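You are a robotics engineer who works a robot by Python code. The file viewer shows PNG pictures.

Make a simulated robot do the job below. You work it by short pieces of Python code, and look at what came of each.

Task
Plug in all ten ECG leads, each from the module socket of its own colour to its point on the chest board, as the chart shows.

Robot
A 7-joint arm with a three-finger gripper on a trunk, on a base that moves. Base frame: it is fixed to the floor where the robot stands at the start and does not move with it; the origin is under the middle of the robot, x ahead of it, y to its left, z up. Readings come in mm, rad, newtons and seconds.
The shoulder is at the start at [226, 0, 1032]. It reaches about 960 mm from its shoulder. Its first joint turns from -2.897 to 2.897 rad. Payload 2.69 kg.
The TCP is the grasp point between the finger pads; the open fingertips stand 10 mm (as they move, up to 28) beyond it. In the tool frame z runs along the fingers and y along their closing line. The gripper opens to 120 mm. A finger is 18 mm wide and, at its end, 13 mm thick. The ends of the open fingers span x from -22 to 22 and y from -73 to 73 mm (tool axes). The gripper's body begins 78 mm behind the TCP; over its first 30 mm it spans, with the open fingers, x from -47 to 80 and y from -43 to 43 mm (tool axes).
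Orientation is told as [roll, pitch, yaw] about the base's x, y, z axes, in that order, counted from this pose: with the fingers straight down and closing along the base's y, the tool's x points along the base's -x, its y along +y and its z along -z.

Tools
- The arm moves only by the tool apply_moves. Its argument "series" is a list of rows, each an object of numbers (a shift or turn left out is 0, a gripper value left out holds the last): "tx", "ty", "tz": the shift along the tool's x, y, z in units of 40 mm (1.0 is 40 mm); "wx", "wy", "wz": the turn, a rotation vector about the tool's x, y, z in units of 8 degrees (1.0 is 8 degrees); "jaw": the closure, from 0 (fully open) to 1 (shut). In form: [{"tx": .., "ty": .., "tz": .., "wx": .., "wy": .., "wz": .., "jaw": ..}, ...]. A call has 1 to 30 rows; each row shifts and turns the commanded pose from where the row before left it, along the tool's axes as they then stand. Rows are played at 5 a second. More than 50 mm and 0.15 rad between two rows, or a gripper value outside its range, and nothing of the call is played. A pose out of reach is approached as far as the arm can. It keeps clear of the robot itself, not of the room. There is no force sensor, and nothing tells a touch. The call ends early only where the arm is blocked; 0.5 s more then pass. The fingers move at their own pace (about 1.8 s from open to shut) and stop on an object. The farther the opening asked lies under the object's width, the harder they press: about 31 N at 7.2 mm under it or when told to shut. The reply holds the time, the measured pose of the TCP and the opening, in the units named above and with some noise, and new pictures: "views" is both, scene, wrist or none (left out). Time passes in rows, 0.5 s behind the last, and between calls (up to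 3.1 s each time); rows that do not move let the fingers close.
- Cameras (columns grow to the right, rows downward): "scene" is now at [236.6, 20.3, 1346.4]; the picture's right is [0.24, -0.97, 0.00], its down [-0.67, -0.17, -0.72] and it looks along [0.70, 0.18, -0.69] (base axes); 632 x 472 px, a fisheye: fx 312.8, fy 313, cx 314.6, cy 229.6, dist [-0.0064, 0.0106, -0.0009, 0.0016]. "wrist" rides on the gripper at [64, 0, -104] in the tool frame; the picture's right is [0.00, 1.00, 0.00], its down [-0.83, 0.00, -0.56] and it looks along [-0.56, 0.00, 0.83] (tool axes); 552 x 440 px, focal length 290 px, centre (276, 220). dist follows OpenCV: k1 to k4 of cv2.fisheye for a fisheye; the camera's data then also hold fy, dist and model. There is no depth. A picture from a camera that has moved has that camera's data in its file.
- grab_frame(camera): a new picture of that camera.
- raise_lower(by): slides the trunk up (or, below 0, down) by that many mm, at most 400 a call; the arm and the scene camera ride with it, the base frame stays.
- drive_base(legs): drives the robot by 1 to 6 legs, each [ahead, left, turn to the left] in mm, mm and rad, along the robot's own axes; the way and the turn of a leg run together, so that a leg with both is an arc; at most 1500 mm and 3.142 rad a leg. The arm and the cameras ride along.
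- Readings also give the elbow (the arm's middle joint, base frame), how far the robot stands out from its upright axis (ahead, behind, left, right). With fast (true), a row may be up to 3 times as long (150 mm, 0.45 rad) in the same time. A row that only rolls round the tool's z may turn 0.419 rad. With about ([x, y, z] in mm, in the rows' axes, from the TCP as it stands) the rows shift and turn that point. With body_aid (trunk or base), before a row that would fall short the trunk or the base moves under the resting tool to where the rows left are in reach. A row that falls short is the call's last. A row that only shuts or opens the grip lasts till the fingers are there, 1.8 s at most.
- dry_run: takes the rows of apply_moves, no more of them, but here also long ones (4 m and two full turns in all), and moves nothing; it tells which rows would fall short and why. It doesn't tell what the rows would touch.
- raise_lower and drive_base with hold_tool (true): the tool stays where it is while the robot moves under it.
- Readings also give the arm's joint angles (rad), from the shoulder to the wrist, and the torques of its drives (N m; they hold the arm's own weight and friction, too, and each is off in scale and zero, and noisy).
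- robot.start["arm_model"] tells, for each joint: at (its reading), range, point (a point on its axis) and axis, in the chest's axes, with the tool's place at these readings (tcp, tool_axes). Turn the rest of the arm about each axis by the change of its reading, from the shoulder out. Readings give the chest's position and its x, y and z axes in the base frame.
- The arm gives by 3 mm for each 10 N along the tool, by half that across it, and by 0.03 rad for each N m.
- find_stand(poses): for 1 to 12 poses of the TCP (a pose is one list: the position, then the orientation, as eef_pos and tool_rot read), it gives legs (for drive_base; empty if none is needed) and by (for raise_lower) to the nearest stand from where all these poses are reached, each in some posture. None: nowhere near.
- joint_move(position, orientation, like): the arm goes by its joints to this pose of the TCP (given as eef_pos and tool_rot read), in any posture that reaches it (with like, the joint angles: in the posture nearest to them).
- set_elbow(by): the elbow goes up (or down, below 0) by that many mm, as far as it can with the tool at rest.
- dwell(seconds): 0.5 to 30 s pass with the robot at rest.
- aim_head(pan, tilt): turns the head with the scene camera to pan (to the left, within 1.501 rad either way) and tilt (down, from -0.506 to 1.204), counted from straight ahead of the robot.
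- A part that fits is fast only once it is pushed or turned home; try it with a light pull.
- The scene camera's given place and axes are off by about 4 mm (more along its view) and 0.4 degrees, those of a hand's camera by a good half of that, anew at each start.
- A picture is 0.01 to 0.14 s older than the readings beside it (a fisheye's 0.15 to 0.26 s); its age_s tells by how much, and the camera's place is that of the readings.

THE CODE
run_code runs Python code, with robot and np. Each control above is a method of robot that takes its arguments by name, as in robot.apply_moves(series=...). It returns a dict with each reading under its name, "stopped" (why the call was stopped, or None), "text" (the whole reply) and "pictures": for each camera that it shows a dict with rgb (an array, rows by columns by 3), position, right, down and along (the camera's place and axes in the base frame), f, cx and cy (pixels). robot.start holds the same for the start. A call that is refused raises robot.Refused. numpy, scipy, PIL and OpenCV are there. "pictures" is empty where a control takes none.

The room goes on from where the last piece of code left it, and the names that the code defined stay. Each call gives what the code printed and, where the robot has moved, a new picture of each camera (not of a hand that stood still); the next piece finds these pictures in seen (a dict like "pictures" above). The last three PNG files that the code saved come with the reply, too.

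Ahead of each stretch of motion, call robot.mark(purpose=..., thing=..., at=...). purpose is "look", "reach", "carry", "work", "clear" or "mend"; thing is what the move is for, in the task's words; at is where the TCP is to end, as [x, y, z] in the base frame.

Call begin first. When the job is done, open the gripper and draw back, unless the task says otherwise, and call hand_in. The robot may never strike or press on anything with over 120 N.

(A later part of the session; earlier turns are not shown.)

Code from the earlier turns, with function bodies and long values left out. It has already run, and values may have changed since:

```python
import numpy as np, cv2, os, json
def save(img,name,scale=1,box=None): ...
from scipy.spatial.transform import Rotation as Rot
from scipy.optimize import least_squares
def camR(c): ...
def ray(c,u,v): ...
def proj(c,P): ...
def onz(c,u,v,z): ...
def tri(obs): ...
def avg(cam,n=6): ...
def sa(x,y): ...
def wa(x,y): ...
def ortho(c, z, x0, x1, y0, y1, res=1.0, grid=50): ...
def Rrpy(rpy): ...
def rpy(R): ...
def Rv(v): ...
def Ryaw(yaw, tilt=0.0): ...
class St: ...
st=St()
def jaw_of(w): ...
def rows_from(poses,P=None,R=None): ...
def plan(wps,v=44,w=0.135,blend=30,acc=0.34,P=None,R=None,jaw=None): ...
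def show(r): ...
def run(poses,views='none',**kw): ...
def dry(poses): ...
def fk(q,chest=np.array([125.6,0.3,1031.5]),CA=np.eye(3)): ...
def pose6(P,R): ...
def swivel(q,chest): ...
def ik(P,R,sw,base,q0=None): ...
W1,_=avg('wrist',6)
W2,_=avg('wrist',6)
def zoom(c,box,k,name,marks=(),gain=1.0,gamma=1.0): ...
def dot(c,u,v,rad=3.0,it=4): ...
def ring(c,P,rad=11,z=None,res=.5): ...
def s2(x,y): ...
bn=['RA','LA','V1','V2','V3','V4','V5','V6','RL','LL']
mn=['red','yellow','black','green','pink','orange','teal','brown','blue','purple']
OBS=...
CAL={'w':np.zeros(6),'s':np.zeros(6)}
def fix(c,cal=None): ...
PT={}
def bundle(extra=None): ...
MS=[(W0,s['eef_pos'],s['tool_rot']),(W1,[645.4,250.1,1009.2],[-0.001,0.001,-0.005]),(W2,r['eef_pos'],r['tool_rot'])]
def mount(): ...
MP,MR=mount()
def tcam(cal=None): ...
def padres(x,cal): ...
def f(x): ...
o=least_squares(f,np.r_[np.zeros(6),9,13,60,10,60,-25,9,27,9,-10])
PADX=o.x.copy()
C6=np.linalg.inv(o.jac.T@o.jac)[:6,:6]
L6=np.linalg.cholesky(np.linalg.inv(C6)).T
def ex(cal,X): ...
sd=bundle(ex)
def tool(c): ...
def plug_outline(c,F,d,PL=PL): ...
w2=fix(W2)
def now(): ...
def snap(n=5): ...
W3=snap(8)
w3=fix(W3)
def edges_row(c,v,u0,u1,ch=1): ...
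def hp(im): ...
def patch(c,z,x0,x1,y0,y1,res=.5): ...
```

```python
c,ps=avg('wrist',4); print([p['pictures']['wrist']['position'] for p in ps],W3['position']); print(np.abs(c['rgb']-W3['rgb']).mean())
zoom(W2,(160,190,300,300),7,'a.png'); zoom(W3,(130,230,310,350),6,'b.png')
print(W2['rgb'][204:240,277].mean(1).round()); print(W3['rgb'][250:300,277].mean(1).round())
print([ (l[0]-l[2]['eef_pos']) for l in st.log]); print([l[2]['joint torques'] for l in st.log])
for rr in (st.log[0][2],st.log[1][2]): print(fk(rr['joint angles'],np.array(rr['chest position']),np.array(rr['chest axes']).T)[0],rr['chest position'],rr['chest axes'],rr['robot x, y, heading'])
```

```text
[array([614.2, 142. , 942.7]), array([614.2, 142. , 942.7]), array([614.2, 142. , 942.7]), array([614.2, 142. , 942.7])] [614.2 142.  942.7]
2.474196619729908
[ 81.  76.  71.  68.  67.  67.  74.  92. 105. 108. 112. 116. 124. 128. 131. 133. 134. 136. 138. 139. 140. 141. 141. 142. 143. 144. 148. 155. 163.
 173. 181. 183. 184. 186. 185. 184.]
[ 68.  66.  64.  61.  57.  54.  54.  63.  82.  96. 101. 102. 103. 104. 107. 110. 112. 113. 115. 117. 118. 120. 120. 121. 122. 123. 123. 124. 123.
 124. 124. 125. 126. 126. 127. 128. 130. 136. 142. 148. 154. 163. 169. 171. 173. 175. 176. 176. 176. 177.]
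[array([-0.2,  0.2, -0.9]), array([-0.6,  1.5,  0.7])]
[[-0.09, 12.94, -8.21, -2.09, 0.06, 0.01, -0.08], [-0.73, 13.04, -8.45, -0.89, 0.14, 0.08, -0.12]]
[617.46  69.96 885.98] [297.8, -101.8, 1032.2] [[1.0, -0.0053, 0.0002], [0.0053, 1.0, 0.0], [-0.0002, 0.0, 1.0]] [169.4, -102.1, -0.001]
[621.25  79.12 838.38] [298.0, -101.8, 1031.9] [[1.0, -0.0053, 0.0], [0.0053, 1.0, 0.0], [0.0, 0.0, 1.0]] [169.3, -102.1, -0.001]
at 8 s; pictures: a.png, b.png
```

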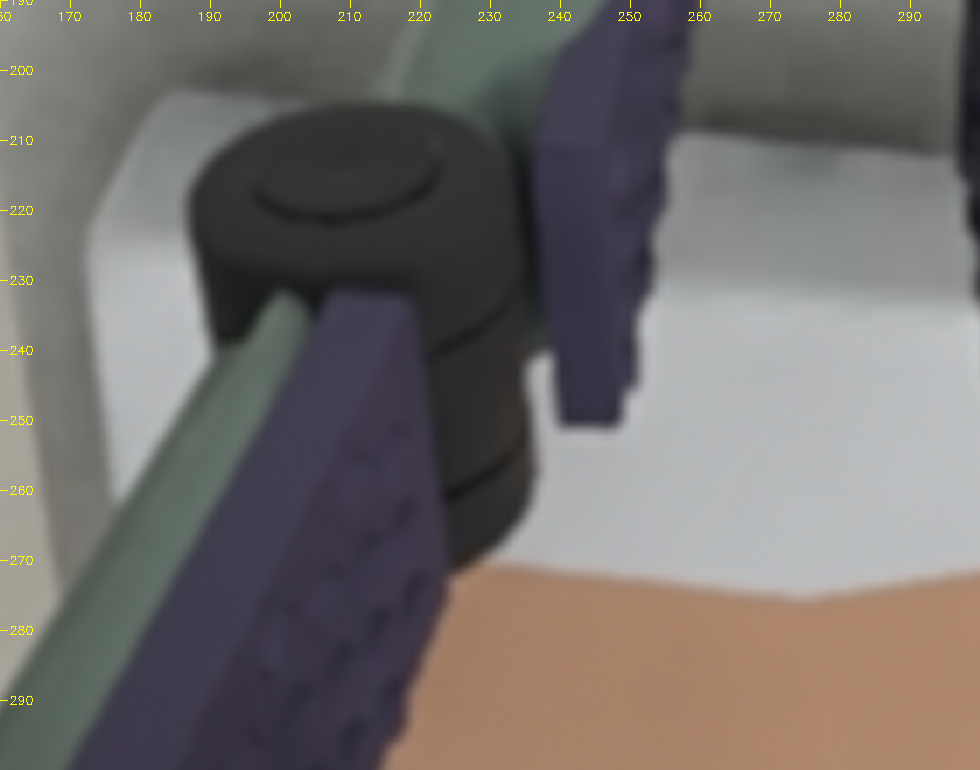

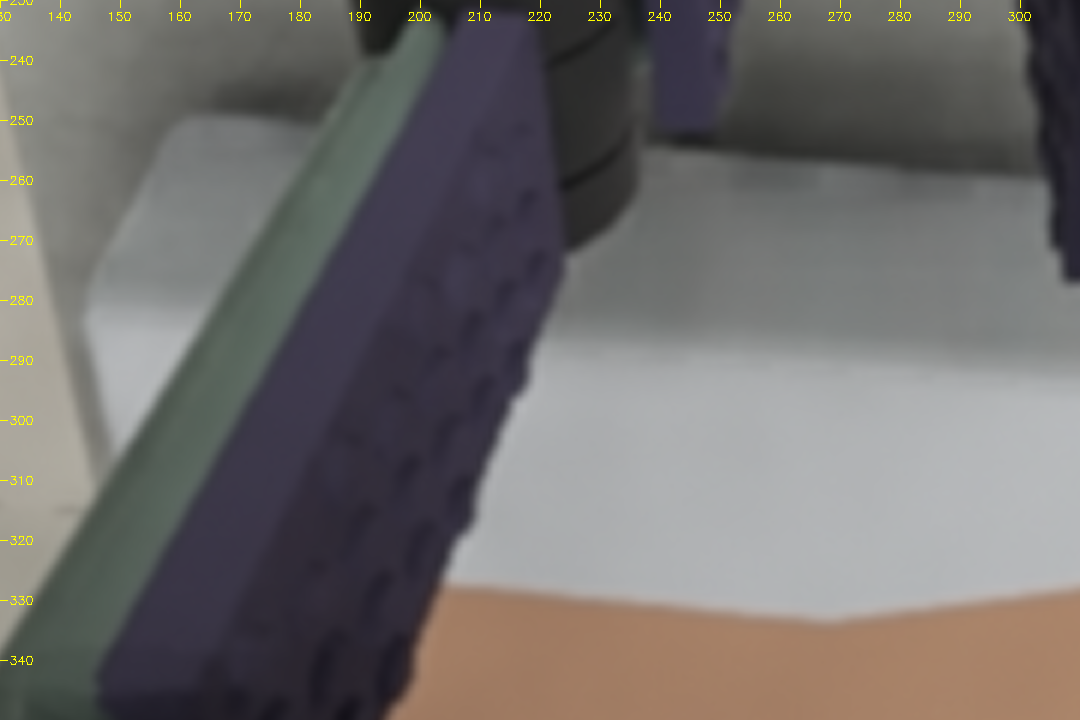

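```python
def wall(c,u,vt,vb,zt=816.4):
    T=onz(c,u,vt,zt); d=ray(c,u,vb); B=c['position']+d*(T[1]-c['position'][1])/d[1]; return T,B
print(wall(w2,277,231.7,210.7),wall(w3,277,289.3,257.7))
print('waist',tri([(w2,275.2,275.7),(w3,268.3,333.8)]),onz(w2,275.2,275.7,816.4),onz(w3,268.3,333.8,816.4))
def campose(P,R):
    Rc=R@MR; return fix(dict(position=P+R@MP,right=Rc[:,0],down=Rc[:,1],along=Rc[:,2],f=290.5,cx=276.,cy=220.))
def sources(c,rr,cmd=None):
    o={'cam':tool(c),'eef':(np.array(rr['eef_pos']),Rrpy(rr['tool_rot'])),'fk':fk(rr['joint angles'],np.array(rr['chest position']),np.array(rr['chest axes']).T)[:2]}
    if cmd: o['cmd']=cmd
    return o
A=sources(W2,st.log[0][2],st.log[0][:2]); B=sources(W3,st.log[1][2],st.log[1][:2])
for k in A:
    print(k,A[k][0],np.degrees(rpy(A[k][1])),B[k][0],np.degrees(rpy(B[k][1])))
    a_,b_=campose(*A[k]),campose(*B[k])
    for n,a,b in [('tip',(284.3,161.8),(278.4,205.7)),('sr',(285.6,87.3),(279.3,121.5)),('sr2',(333.0,87.5),(336.8,122.5)),('waist',(275.2,275.7),(268.3,333.8))]:
        print('   ',n,tri([(a_,*a),(b_,*b)]))
```

```text
(array([620.93,   5.8 , 816.4 ]), array([620.93,   5.8 , 787.64])) (array([624.62,   5.21, 816.4 ]), array([624.63,   5.21, 787.49]))
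waist (array([622.2 , -35.26, 819.12]), [array([-0.5, -0.1]), array([0.6, 0.1])]) [622.79 -37.97 816.4 ] [621.94 -39.12 816.4 ]
cam [617.09  68.94 885.21] [  0.18   0.21 -85.89] [620.06  77.69 838.5 ] [  0.21   0.12 -85.9 ]
    tip (array([622.44,  49.68, 792.17]), [array([-0.5, -0.1]), array([0.6, 0.1])])
    sr (array([619.03,  97.98, 790.75]), [array([-0.4, -0.1]), array([0.5, 0.1])])
    sr2 (array([648.  ,  99.98, 791.46]), [array([-0.8,  0.2]), array([ 1. , -0.2])])
    waist (array([622.2 , -35.26, 819.12]), [array([-0.5, -0.1]), array([0.6, 0.1])])
eef [617.2  69.8 885.9] [  0.17   0.17 -85.89] [621.5  79.  837.3] [  0.29   0.11 -85.77]
    tip (array([623.74,  46.71, 783.73]), [array([0.4, 0. ]), array([-0.5, -0.1])])
    sr (array([620.15,  97.07, 781.03]), [array([0.5, 0.1]), array([-0.6, -0.1])])
    sr2 (array([649.93,  99.98, 785.56]), [array([ 0.1, -0. ]), array([-0.2,  0. ])])
    waist (array([623.54, -41.95, 812.3 ]), [array([0.4, 0. ]), array([-0.4, -0. ])])
fk [617.46  69.96 885.98] [  0.27   0.09 -85.76] [621.25  79.12 838.38] [  0.24   0.12 -85.79]
    tip (array([623.71,  47.9 , 786.63]), [array([-0.1, -0. ]), array([0.1, 0. ])])
    sr (array([620.14,  97.47, 783.23]), [array([0., 0.]), array([-0., -0.])])
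    sr2 (array([649.92, 100.13, 786.48]), [array([-0.3,  0.1]), array([ 0.3, -0.1])])
    waist (array([623.56, -39.17, 815.25]), [array([-0.1, -0. ]), array([0.2, 0. ])])
cmd [617.  70. 885.] [  0.   0. -86.] [620.9  80.5 838. ] [  0.    0.  -85.6]
    tip (array([623.29,  45.38, 779.98]), [array([0.3, 0. ]), array([-0.4, -0. ])])
    sr (array([619.78,  95.43, 770.63]), [array([0.1, 0. ]), array([-0.1, -0. ])])
    sr2 (array([651.7 ,  98.15, 773.39]), [array([ 0.3, -0.1]), array([-0.4,  0.1])])
    waist (array([623.  , -40.45, 813.31]), [array([0.6, 0.1]), array([-0.7, -0.1])])
at 8 s; pictures: none, as the robot has not moved
```

```python
def fkr(rr): return fk(rr['joint angles'],np.array(rr['chest position']),np.array(rr['chest axes']).T)[:2]
def fuse(c,rr):
    S=sources(c,rr); w=[.25,.25,.5]; ks=['cam','eef','fk']
    return sum(a*S[k][0] for a,k in zip(w,ks)),Rot.from_matrix([S[k][1] for k in ks]).mean(weights=w).as_matrix()
def snap(n=5):
    c,_=avg('wrist',n); rr=st.last; MS.append((c,rr['eef_pos'],rr['tool_rot']))
    P,R=fuse(c,rr); d=campose(P,R); d.update(rgb=c['rgb'],raw=c,rd=rr,P=P,R=R,cmd=(st.P.copy(),st.R.copy()))
    print('pose',P,'off',P-st.P,np.degrees(Rot.from_matrix(R@st.R.T).as_rotvec()),'fk',fkr(rr)[0]-st.P,'tau',rr['joint torques']); return d
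P3,R3=fuse(W3,st.log[1][2]); c3=campose(P3,R3)
for z in(787,790,792): print(z,(onz(c3,278.8,140.8,z)-P3)@R3,(onz(c3,278.4,205.7,z)-P3)@R3,(onz(c3,278.8,186,z)-P3)@R3)
r=run(plan([([620.9,81.0,812.5],None,None)],v=20))
W4=snap()
zoom(W4,(210,100,350,300),6,'a.png',gamma=0.8)
```

```text
787 [ 9.25 -0.17 51.16] [-31.05  -0.12  51.07] [-17.64   0.02  51.1 ]
790 [10.26 -0.19 48.16] [-29.25  -0.14  48.08] [-16.1    0.01  48.11]
792 [10.93 -0.2  46.16] [-28.04  -0.14  46.08] [-15.07  -0.    46.11]
t 8.8 eef [621.8  80.4 812.6] err [ 0.9 -0.6  0.1] roterr(deg) [ 0.14 -0.28 -0.17] w 18.5 q [-1.95  1.54  1.51  2.52 -1.59 -1.63  0.93] elb [301.3, 247.0, 1023.9] 
pose [621.94  80.41 812.81] off [ 1.04 -0.59  0.31] [ 0.17 -0.21 -0.19] fk [ 0.97 -0.43  0.2 ] tau [-0.07, 13.3, -8.4, -0.08, 0.09, 0.06, -0.16]
at 9 s; pictures: scene, wrist, a.png
```

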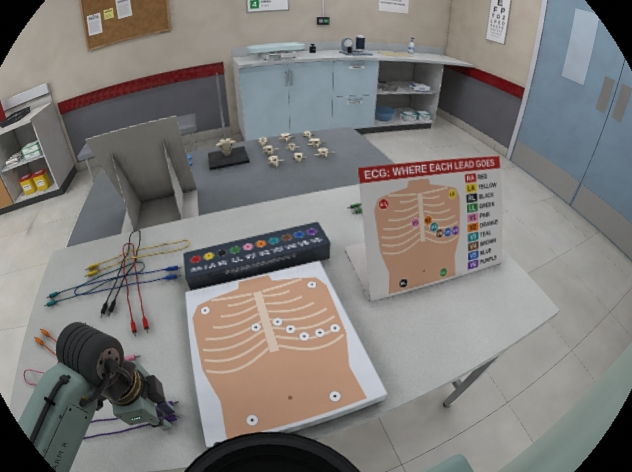

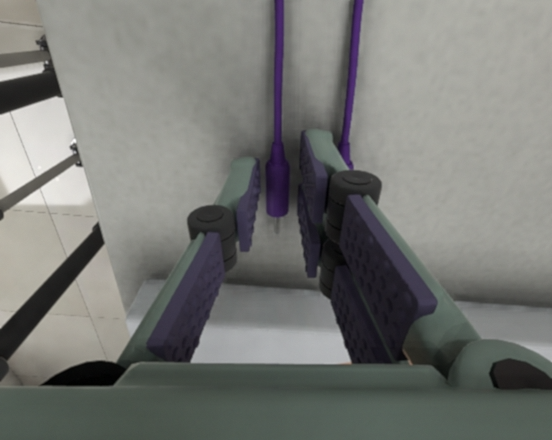

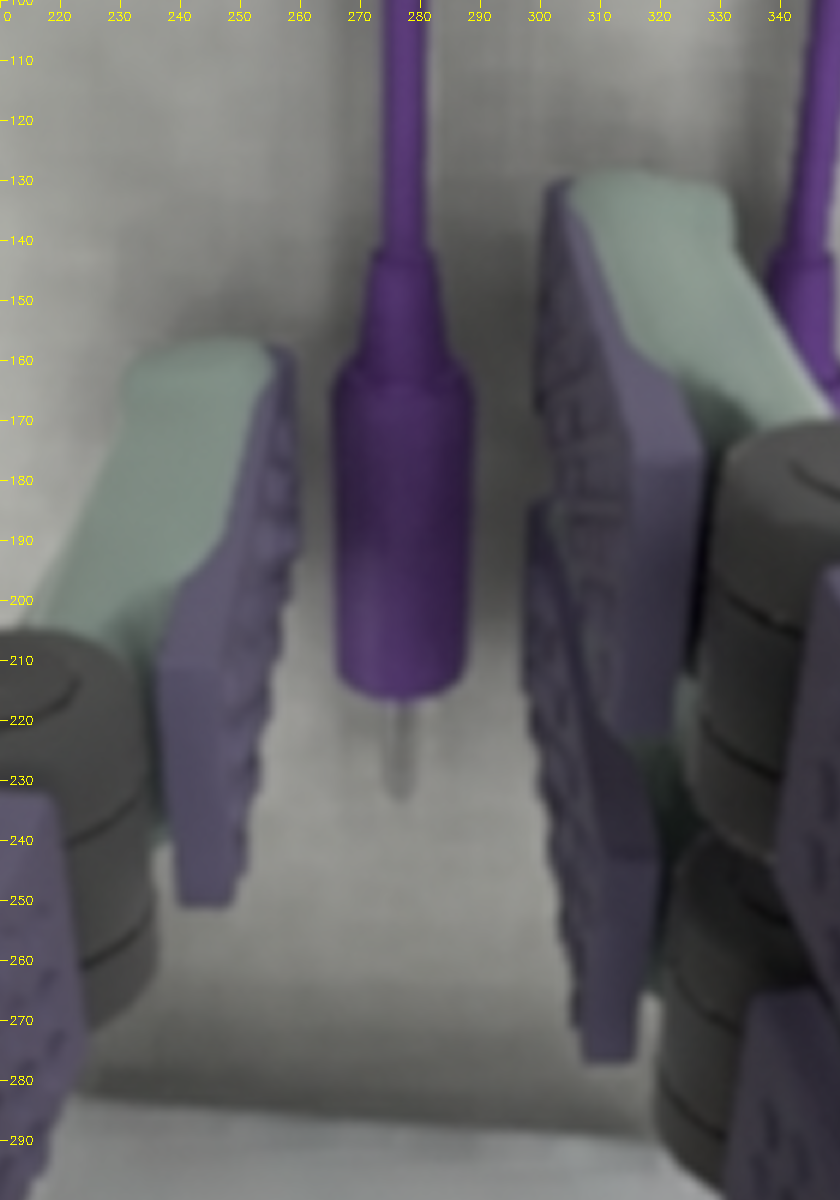

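```python
c2=campose(*fuse(W2,st.log[0][2])); f2=campose(*fkr(st.log[0][2])); f3=campose(*fkr(st.log[1][2])); f4=campose(*fkr(st.log[2][2]))
F=[('tip',(284.3,161.8),(278.4,205.7),(276.8,233.0)),('sr',(285.6,87.3),(279.3,121.5),(277.6,142.3)),('sr2',(333.0,87.5),(336.8,122.5),(344.5,143.0)),('front',(284.8,146.2),(278.8,189.2),(277.1,216.5))]
for cs in((c2,c3,W4),(f2,f3,f4)):
    for n,a,b,c in F: print(n,tri([(cs[0],*a),(cs[1],*b),(cs[2],*c)]))
    for c,vb in zip(cs,(210.7,257.7,286.6)): print('   wall foot',[onz(c,277,vb,z)[1].round(1) for z in(780,783,786)])
def wid(c,v):
    g=c['rgb'][v-3:v+4].mean(0); e=(g[:,2]-g[:,1])/(g.mean(1)+5); print(np.round(g[262:297,1]))
wid(W2,122); wid(W3,164); wid(W4,188)
```

```text
tip (array([623.36,  48.51, 788.29]), [array([-0. , -0.1]), array([0.1, 0.2]), array([-0. , -0.1])])
sr (array([619.78,  98.29, 788.79]), [array([ 0.2, -0.2]), array([-0. ,  0.7]), array([-0.3, -0.5])])
sr2 (array([648.96, 100.48, 789.9 ]), [array([-0.3, -0.1]), array([0.4, 0.3]), array([-0. , -0.3])])
front (array([622.5 ,  61.39, 791.78]), [array([ 0. , -0.1]), array([0. , 0.4]), array([-0.1, -0.3])])
   wall foot [np.float64(1.3), np.float64(3.1), np.float64(5.0)]
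   wall foot [np.float64(0.0), np.float64(2.7), np.float64(5.3)]
   wall foot [np.float64(-1.0), np.float64(2.2), np.float64(5.3)]
tip (array([623.53,  48.55, 788.04]), [array([-0.2, -0.1]), array([-0.1,  0.3]), array([ 0.4, -0.2])])
sr (array([619.9 ,  98.52, 788.8 ]), [array([ 0. , -0.3]), array([-0.3,  0.8]), array([ 0.2, -0.6])])
sr2 (array([649.26, 100.55, 789.17]), [array([-0.5, -0. ]), array([0.1, 0.5]), array([ 0.6, -0.5])])
front (array([622.66,  61.49, 791.57]), [array([-0.1, -0.2]), array([-0.2,  0.5]), array([ 0.4, -0.3])])
   wall foot [np.float64(1.3), np.float64(3.2), np.float64(5.1)]
   wall foot [np.float64(0.2), np.float64(2.8), np.float64(5.5)]
   wall foot [np.float64(-0.8), np.float64(2.4), np.float64(5.5)]
[156. 154. 152. 149. 144. 139. 132. 124. 118. 112. 107. 102.  91.  81.  71.  53.  42.  43.  47.  49.  50.  49.  49.  50.  50.  51.  51.  51.  49.
  48.  48.  67. 102. 123. 128.]
[ 91.  90.  88.  86.  84.  80.  68.  48.  37.  37.  38.  40.  40.  38.  35.  34.  35.  36.  36.  37.  37.  37.  37.  37.  36.  36.  43.  67.  90.
  99. 100. 102. 104. 107. 110.]
[68. 68. 65. 55. 35. 23. 22. 23. 23. 23. 24. 24. 25. 27. 28. 28. 27. 26. 24. 23. 21. 19. 18. 17. 17. 17. 25. 38. 46. 48. 47. 47. 46. 45. 44.]
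at 9 s; pictures: none, as the robot has not moved
```

```python
def grip(w,n=1):
    return run([(st.P,st.R,jaw_of(w))]*n)
P=np.array([620.1,81.0,811.2])
r=run([(P,st.R,jaw_of(8.5)),(P,st.R,jaw_of(8.5))])
W5=snap()
zoom(W5,(210,100,350,300),5,'a.png',gamma=0.8)
```

```text
t 9.3 eef [621.   80.6 811.6] err [ 0.9 -0.4  0.4] roterr(deg) [ 0.14 -0.28 -0.17] w 11.9 q [-1.95  1.53  1.52  2.52 -1.59 -1.63  0.93] elb [302.3, 243.3, 1027.1] 
pose [620.97  80.44 811.84] off [ 0.87 -0.56  0.64] [ 0.1  -0.22 -0.19] fk [ 0.76 -0.57  0.93] tau [-0.31, 12.66, -7.82, -0.14, 0.03, 0.08, -0.13]
at 9 s; pictures: scene, wrist, a.png
```

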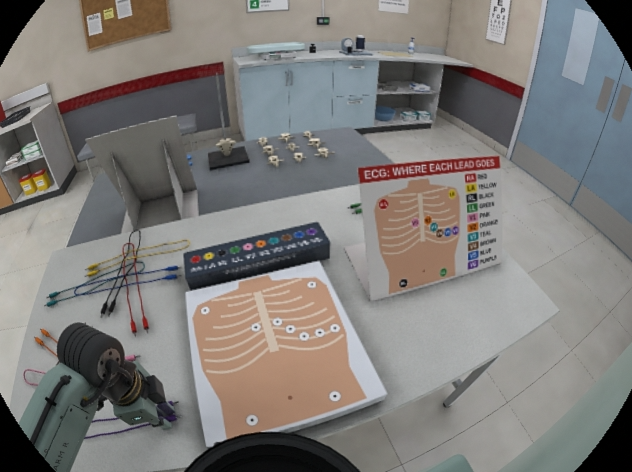

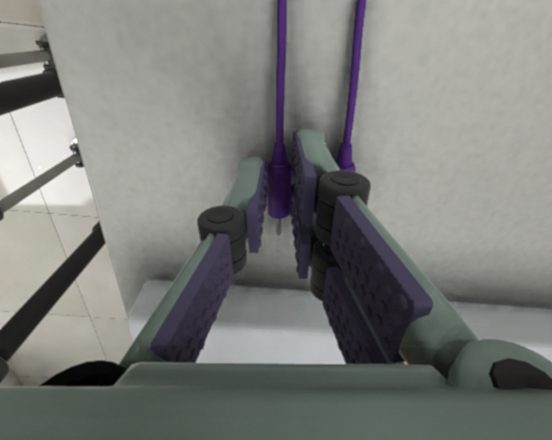

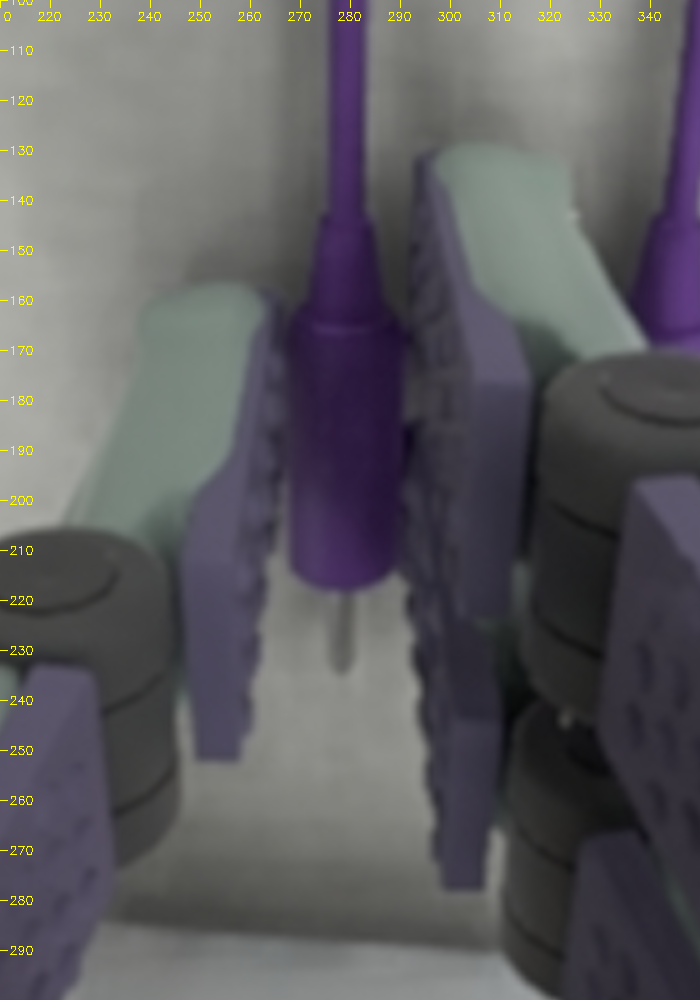

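```python
c,_=avg('wrist',4); print(np.abs(c['rgb']-W5['rgb']).mean()); print(np.round(c['rgb'][140,286:330,1]),np.round(W5['rgb'][140,286:330,1]))
def hookpose(E,n,side,beta,gam,htip,G=np.array([-1,0,23.3]),ell=30.5,back=0.):
    """E: point on the wall's top edge, n: its outward normal, side: -1 pin toward tool -x, +1 toward +x"""
    n=np.array([n[0],n[1],0.]); n/=np.linalg.norm(n); xh=-n*side
    yaw=np.degrees(np.arctan2(-xh[1],-xh[0])); R=Ryaw(yaw,side*beta); g=np.radians(gam)
    Gw=np.array(E,float)+n*(1.5+(ell-1.5)*np.sin(g)+back)+np.array([0,0,htip+ell*np.cos(g)])
    return Gw-R@G,R
def EL(x): return np.array([x,5-0.026*(x-622),815.])
nL=(0.026,1)
for x in (800,860):
  for b in (35,30):
    P0,Rh=hookpose(EL(x),nL,-1,b,90-b,-7,back=8); print(x,b,P0,np.degrees(rpy(Rh)))
    p=plan([(st.P+[0,0,45],None),(P0+[0,10,25],Rh),(P0,Rh)]); dry(p)
    for sw in(90,75,60):
        q,e=ik(P0,Rh,sw,(172.5,-102)); print('  ',sw,q)
```

```text
7.182440505599472
[ 55.  53.  53.  52.  52.  52.  45.  36.  35.  40.  47.  59.  63.  66.  80.  98. 107. 110. 112. 114. 116. 117. 119. 121. 122. 124. 124. 126. 125.
 126. 125. 125. 124. 124. 126. 126. 125. 124. 112.  94.  84.  84.  84.  81.] [ 58.  56.  56.  57.  57.  55.  49.  39.  38.  43.  51.  62.  67.  70.  84. 104. 114. 116. 119. 121. 124. 124. 126. 128. 129. 130. 132. 133. 133.
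 133. 132. 132. 132. 132. 133. 132. 133. 131. 119. 100.  90.  89.  89.  87.]
800 35 [800.54  21.08 845.15] [  0.    35.   -91.49]
every row is in reach
   90 [-1.05  1.58  1.56  2.17 -1.27 -2.11  0.57]
   75 [-1.04  1.81  1.68  2.17 -1.42 -1.89  0.51]
   60 [-1.    2.04  1.82  2.17 -1.54 -1.66  0.49]
800 30 [800.62  24.19 843.93] [  0.    30.   -91.49]
every row is in reach
   90 [-1.1   1.59  1.53  2.17 -1.32 -2.03  0.61]
   75 [-1.1   1.82  1.66  2.17 -1.46 -1.81  0.56]
   60 [-1.06  2.05  1.8   2.17 -1.58 -1.58  0.55]
860 35 [860.54  19.52 845.15] [  0.    35.   -91.49]
every row is in reach
   90 [-0.95  1.58  1.56  1.96 -1.21 -2.08  0.68]
   75 [-0.94  1.8   1.71  1.96 -1.38 -1.87  0.62]
   60 [-0.89  2.01  1.87  1.96 -1.53 -1.65  0.6 ]
860 30 [860.62  22.63 843.93] [  0.    30.   -91.49]
every row is in reach
   90 [-0.99  1.59  1.54  1.96 -1.27 -2.    0.71]
   75 [-0.99  1.81  1.69  1.96 -1.43 -1.79  0.66]
   60 [-0.94  2.02  1.85  1.96 -1.58 -1.58  0.64]
at 9 s; pictures: scene, wrist
```

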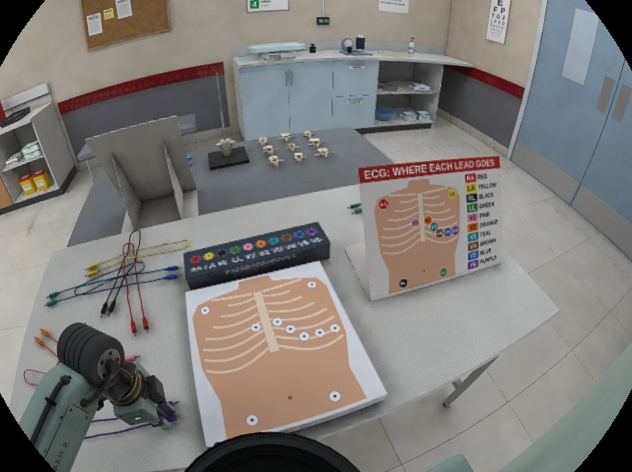

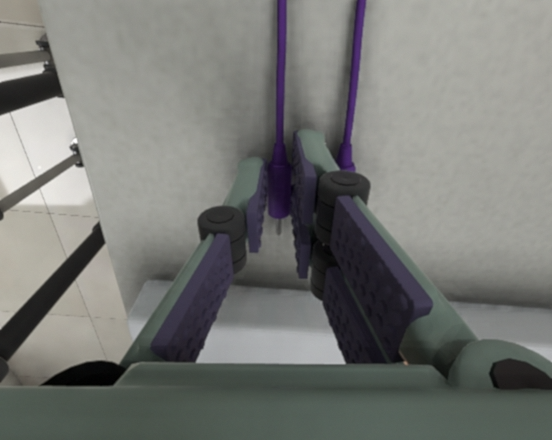

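```python
P0,Rh=hookpose(EL(800),nL,-1,35,55,-7,back=7)
robot.mark(purpose='carry',thing='purple lead',at=[float(v) for v in P0])
r=run(plan([(st.P+[0,0,45],None),(P0+[0,10,25],Rh),(P0,Rh)],blend=20))
W6=snap()
def tplug(c,Ft,dt): return plug_outline(c,c['P']+c['R']@np.array(Ft,float),c['R']@np.array(dt,float))
E=np.array([EL(760),EL(840)])
zoom(W6,(200,100,360,300),6,'a.png',gamma=0.8,marks=tplug(W6,[-19.5,0,23.3],[-1,0,0])+[proj(W6,E),proj(W6,E-[0,0,31])])
```

```text
t 11.5 eef [800.7  19.7 847.5] err [ 0.19 -0.38  2.35] roterr(deg) [0.12 0.09 0.05] w 11.5 q [-1.03  1.89  1.74  2.17 -1.46 -1.8   0.5 ] elb [606.2, 172.2, 1142.2] 
pose [801.02  19.68 846.56] off [ 0.51 -0.39  1.41] [ 0.1   0.02 -0.03] fk [ 0.62 -1.18  1.46] tau [-0.64, 16.31, -9.5, -1.38, 0.53, -0.74, -0.05]
at 12 s; pictures: scene, wrist, a.png
```

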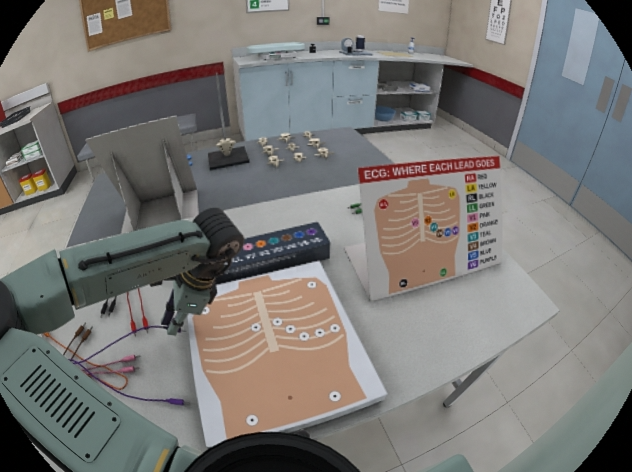

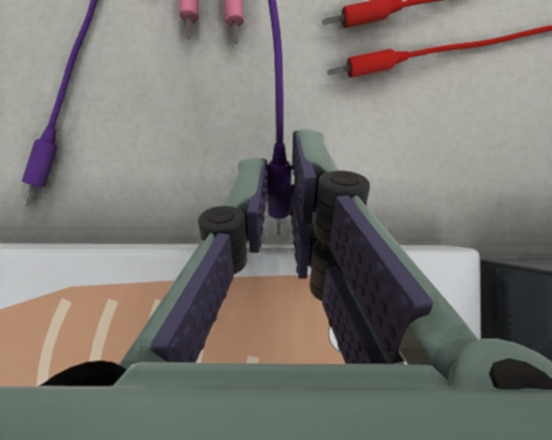

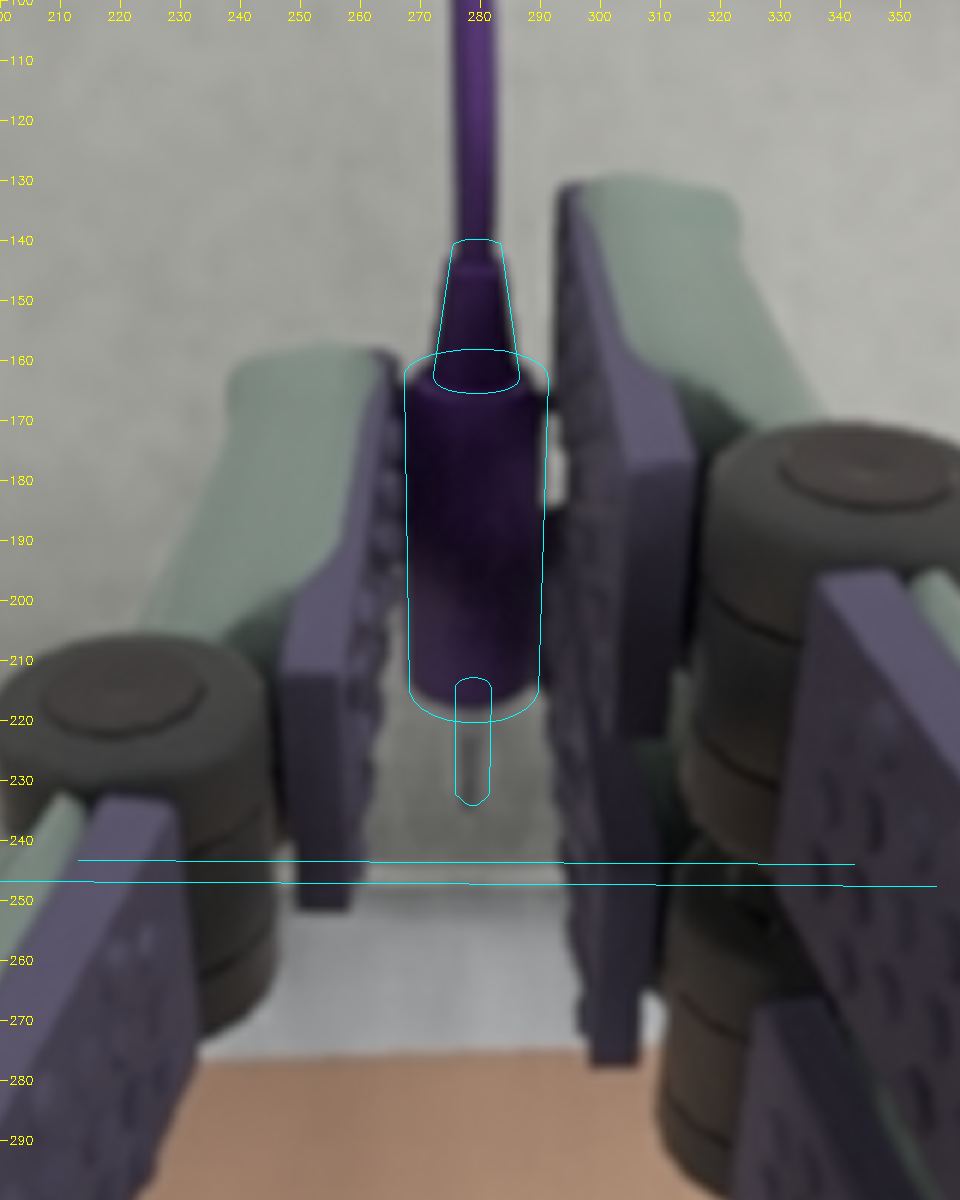

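```python
E0=EL(800)+[0,-0.5,0]
wps=[hookpose(E0,nL,-1,b,g,h)+(None,) for b,g,h in[(35,55,-8.5),(32,47,-8.3),(29,39,-8),(26,31,-8),(23,23,-8)]]
robot.mark(purpose='work',thing='purple lead',at=[float(v) for v in wps[-1][0]])
r=run(plan(wps,v=8,w=0.08,blend=0))
W7=snap()
a=np.radians(46); d=np.array([-np.sin(a),0,np.cos(a)]); G=np.array([-1,0,23.3])
zoom(W7,(200,100,360,300),6,'a.png',gamma=0.7,marks=tplug(W7,G+18.5*d,d)+[proj(W7,E),proj(W7,E-[0,0,31])])
```

```text
t 13.8 eef [799.2   3.7 858.8] err [-0.92 -0.82  1.89] roterr(deg) [ 0.09  0.05 -0.05] w 11.5 q [-1.13  1.84  1.6   2.16 -1.56 -1.73  0.58] elb [578.0, 195.2, 1132.1] 
pose [799.91   2.86 858.24] off [-0.21 -1.65  1.33] [ 0.08 -0.01 -0.04] fk [-0.07 -1.9   1.54] tau [-0.06, 15.21, -9.75, -1.96, 0.24, -0.37, -0.13]
at 14 s; pictures: scene, wrist, a.png
```

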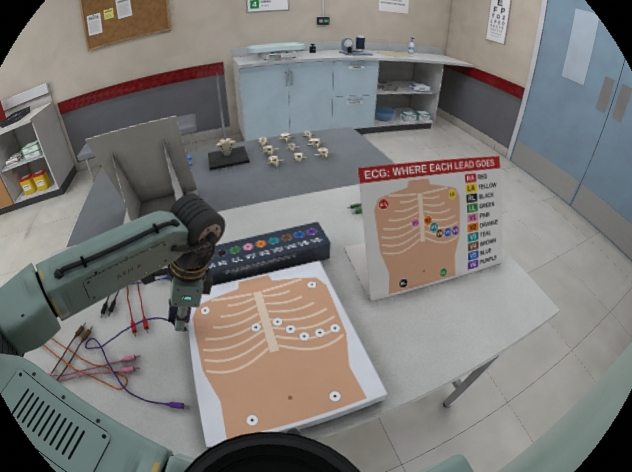

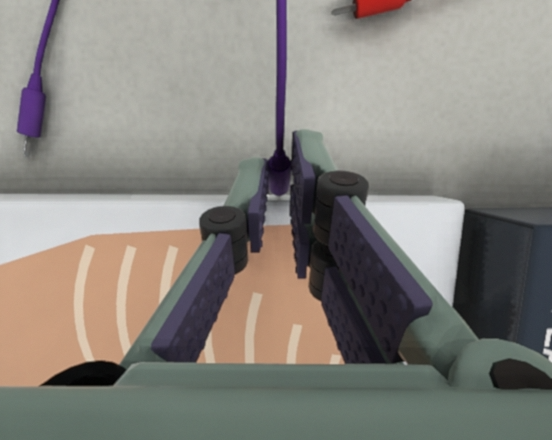

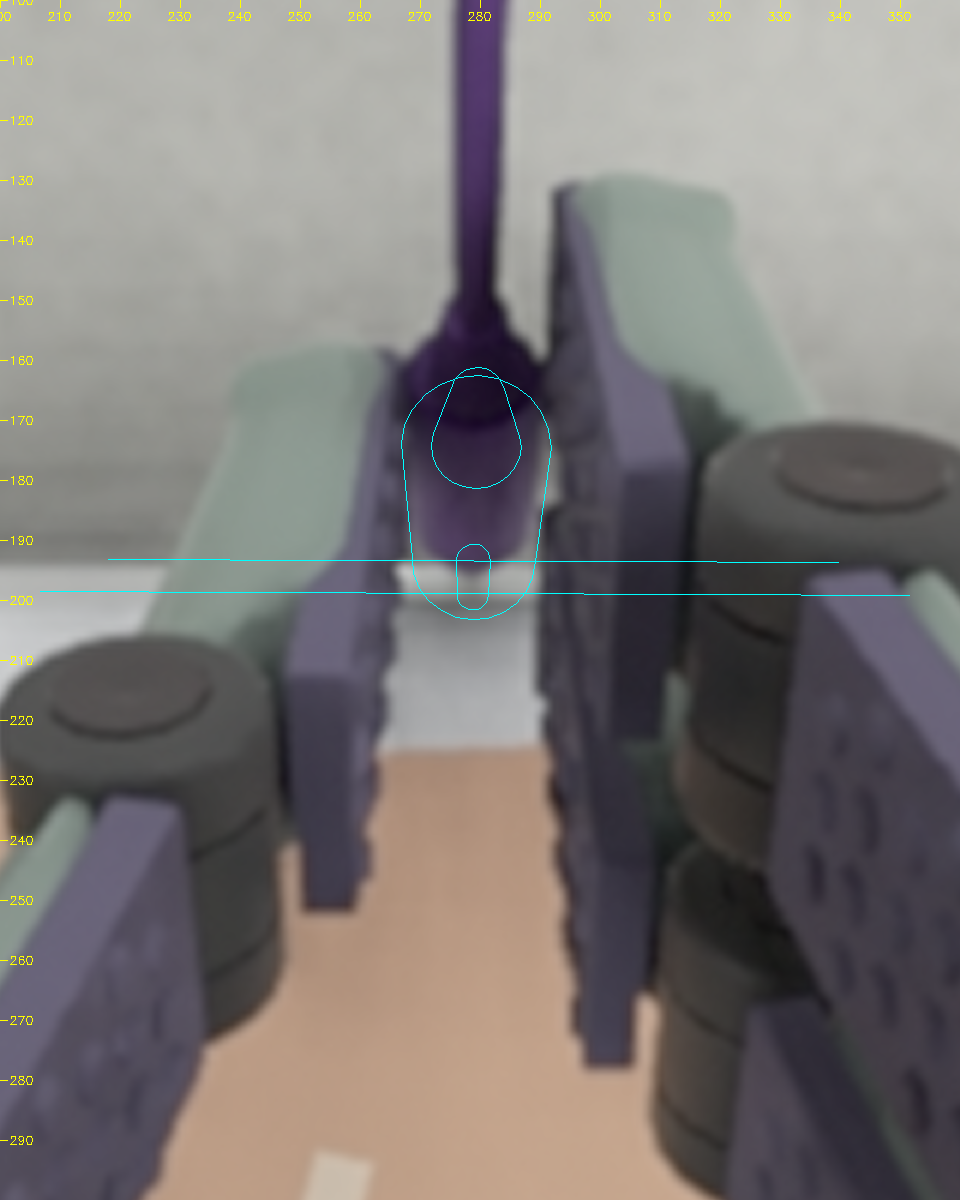

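```python
G2=np.array([7,0,23.]); a=np.radians(48); d=np.array([-np.sin(a),0,np.cos(a)])
print('tip now',W7['P']+W7['R']@(G2+38*d),'wall',E0)
off=np.array([0,1.5,-1.3])
wps=[]
for b,g,h in[(19,19,-8.5),(12,12,-8),(4,6,-7.5),(-5,2,-7.5),(-14,0,-7.5)]:
    P_,R_=hookpose(E0,nL,-1,b,g,h,G=G2,ell=38); wps.append((P_+off,R_,None)); print(P_+off)
r=run(plan(wps,v=8,w=0.1,blend=0))
W8=snap(); S4,_=avg('scene',6)
a=np.radians(-14); d=np.array([-np.sin(a),0,np.cos(a)])
zoom(W8,(200,80,360,280),6,'a.png',gamma=0.7,marks=tplug(W8,G2+25.5*d,d)+[proj(W8,E),proj(W8,E-[0,0,31])])
zoom(S4,(80,270,240,420),6,'b.png',gamma=0.8)
```

```text
tip now [799.9    2.31 805.36] wall [800.    -0.13 815.  ]
[799.98   0.65 860.6 ]
[799.93  -1.17 863.91]
[799.91  -1.9  866.45]
[799.94  -0.82 867.7 ]
[800.01   1.64 868.21]
t 15.9 eef [800.7   2.3 868.5] err [0.69 0.66 0.29] roterr(deg) [ 0.07 -0.22 -0.01] w 6.7 q [-1.4   1.57  1.41  2.04 -1.84 -1.57  0.93] elb [495.0, 247.0, 1041.0] 
pose [799.85   1.55 868.9 ] off [-0.15 -0.09  0.69] [-0.04 -0.2  -0.03] fk [-0.12 -0.15  1.01] tau [-0.14, 16.5, -10.78, -0.43, -0.42, 0.36, -0.07]
at 16 s; pictures: scene, wrist, a.png, b.png
```

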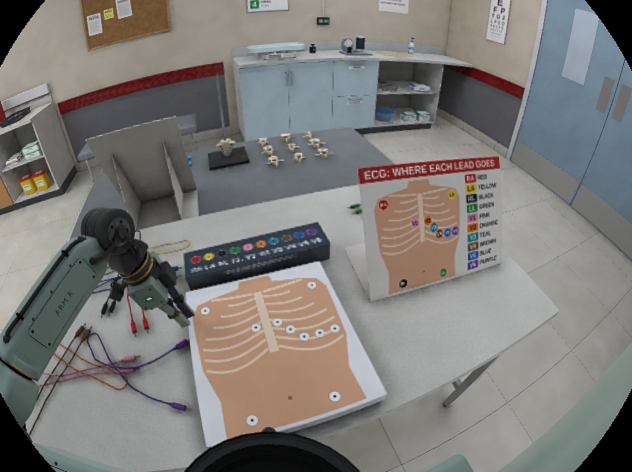

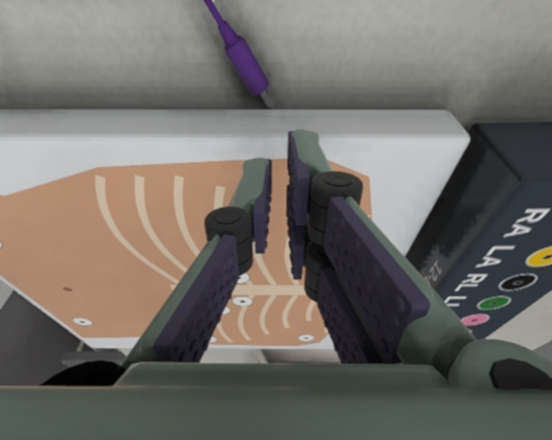

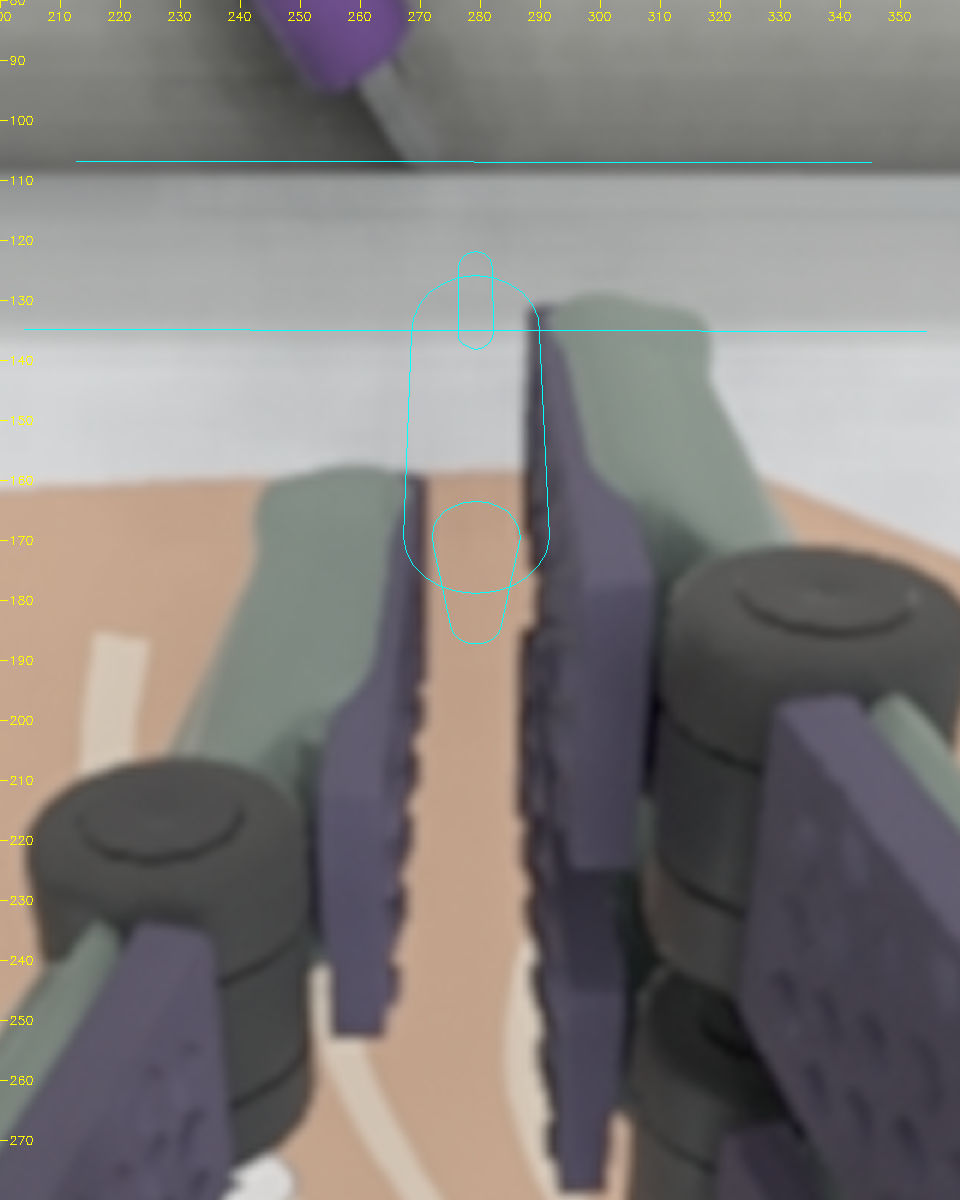

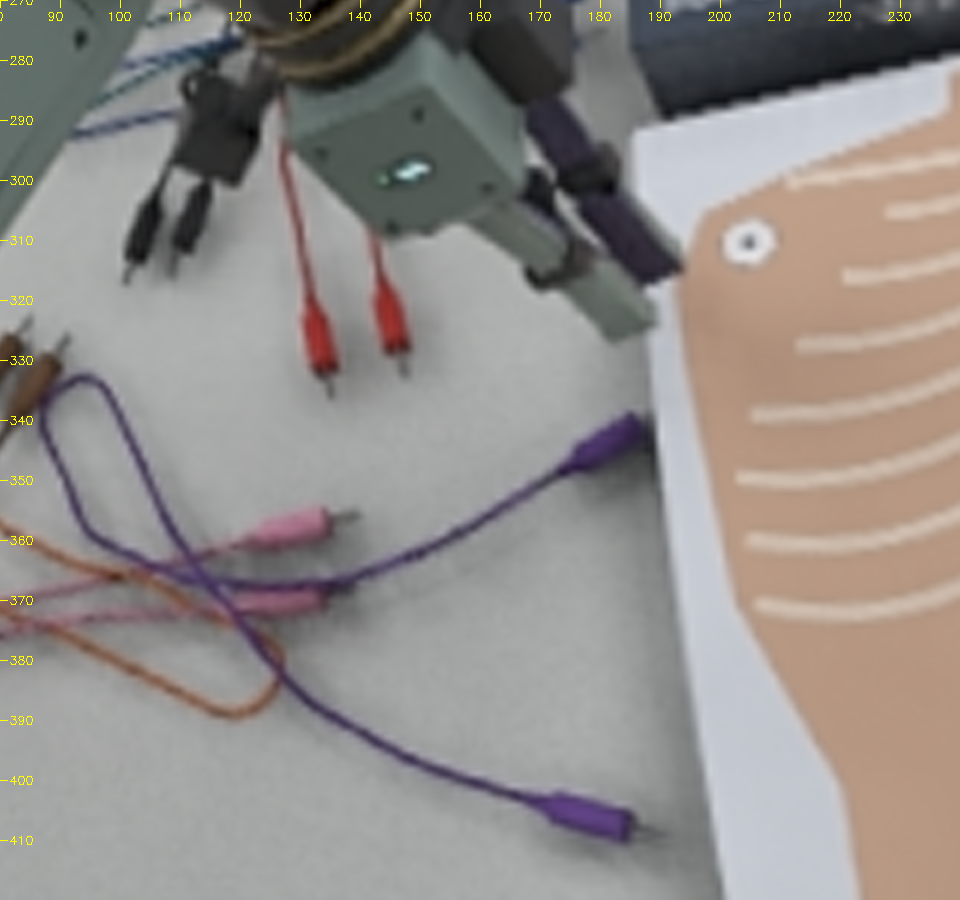

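```python
def rawcam(P,R):
    Rc=R@MR; return dict(position=P+R@MP,right=Rc[:,0],down=Rc[:,1],along=Rc[:,2],f=290.5,cx=276.,cy=220.)
VIEW={}
def vraw(c):
    if 'P' in c: return rawcam(c['P'],c['R'])
    return c
W2['P'],W2['R']=fuse(W2,st.log[0][2]); W3['P'],W3['R']=P3,R3
def bundle2(verbose=True):
    from scipy.sparse import lil_matrix
    names=sorted({o[0] for o in OBS if sum(p[0]==o[0] for p in OBS)>1}); ob=[o for o in OBS if o[0] in names]
    X0=np.array([PT[n] if n in PT else tri([(fix(vraw(o[1])),o[2],o[3]) for o in ob if o[0]==n])[0] for n in names]); ix={n:i for i,n in enumerate(names)}
    cams=list({id(o[1]):o[1] for o in ob}.values()); by=[[o for o in ob if o[1] is c] for c in cams]; nc=len(cams); raws=[vraw(c) for c in cams]
    sig=np.concatenate([[.35]*3+[.08]*3 if 'P' in c else [.7]*3+[.12]*3 for c in cams])
    I=[[ix[o[0]] for o in os_] for os_ in by]; UV=[np.array([o[2:4] for o in os_]) for os_ in by]; SG=[np.array([o[4] for o in os_])[:,None] for os_ in by]
    def f(x,parts=False):
        X=x[12+6*nc:].reshape(-1,3); res=[]; lab=[]
        for i,c in enumerate(raws):
            dx=x[12+6*i:18+6*i]; cal={'w':x[:6]+dx,'s':x[6:12]+dx}
            e=proj(fix(c,cal),X[I[i]])-UV[i]; res.append((e/SG[i]).ravel())
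            if parts: lab+=[(o[0],i,np.round(ee,2)) for o,ee in zip(by[i],e)]
        if parts: return lab
        res+=[x[6:12]/np.array([4,4,6,.4,.4,.4]),L6@(x[:6]-PADX[:6]),x[12:12+6*nc]/sig]
        for grp in (bn+['waist'],mn):
            z=np.array([X[ix[n],2] for n in grp if n in ix]); res.append((z-z.mean())/.1)
        return np.concatenate(res)
    o=least_squares(f,np.r_[CAL['w'],CAL['s'],np.zeros(6*nc),X0.ravel()],loss='soft_l1',max_nfev=25)
    CAL['w'],CAL['s']=o.x[:6],o.x[6:12]; sd=np.sqrt(np.diag(np.linalg.inv(o.jac.T@o.jac)))
    for n in names: PT[n]=o.x[12+6*nc:].reshape(-1,3)[ix[n]]
    print('cal',CAL,'sd',sd[:12]); print('bad',[l for l in f(o.x,True) if np.abs(l[2]).max()>.8])
    if verbose:
        for n in names:
            if n in bn+mn or verbose==2: print(n,PT[n],sd[12+6*nc:].reshape(-1,3)[ix[n]])
    return o
zoom(W8,(455,240,552,335),8,'a.png',marks=[proj(W8,PT[n]) for n in mn[1:5]])
zoom(W8,(50,260,330,350),4,'b.png',marks=[proj(W8,PT[n]) for n in bn])
zoom(W8,(190,0,300,125),8,'c.png')
print({n:proj(W8,PT[n]) for n in bn+mn[1:5]})
```

```text
Traceback (most recent call last):
  File "code26", line 35, in <module>
    zoom(W8,(455,240,552,335),8,'a.png',marks=[proj(W8,PT[n]) for n in mn[1:5]])
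                                                       ~~^^^
KeyError: 'black'
at 16 s; pictures: none, as the robot has not moved
```

```python
PT['black']=(PT['yellow']+PT['green'])/2
zoom(W8,(455,240,552,335),8,'a.png',marks=[proj(W8,PT[n]) for n in mn[1:5]])
zoom(W8,(50,260,330,350),4,'b.png',marks=[proj(W8,PT[n]) for n in bn])
zoom(W8,(190,0,300,125),7,'c.png')
print({n:proj(W8,PT[n]) for n in bn+mn[1:5]})
```

```text
{'RA': array([332.8 , 195.94]), 'LA': array([304.74, 337.16]), 'V1': array([236.48, 276.85]), 'V2': array([240.83, 300.71]), 'V3': array([218.96, 309.53]), 'V4': array([199.23, 317.75]), 'V5': array([202.48, 329.  ]), 'V6': array([207.46, 338.72]), 'RL': array([-16.78, 240.34]), 'LL': array([ 80.75, 321.61]), 'yellow': array([545.78, 255.7 ]), 'black': array([515.62, 281.73]), 'green': array([491.66, 302.39]), 'pink': array([472.31, 319.28])}
at 16 s; pictures: a.png, b.png, c.png
```

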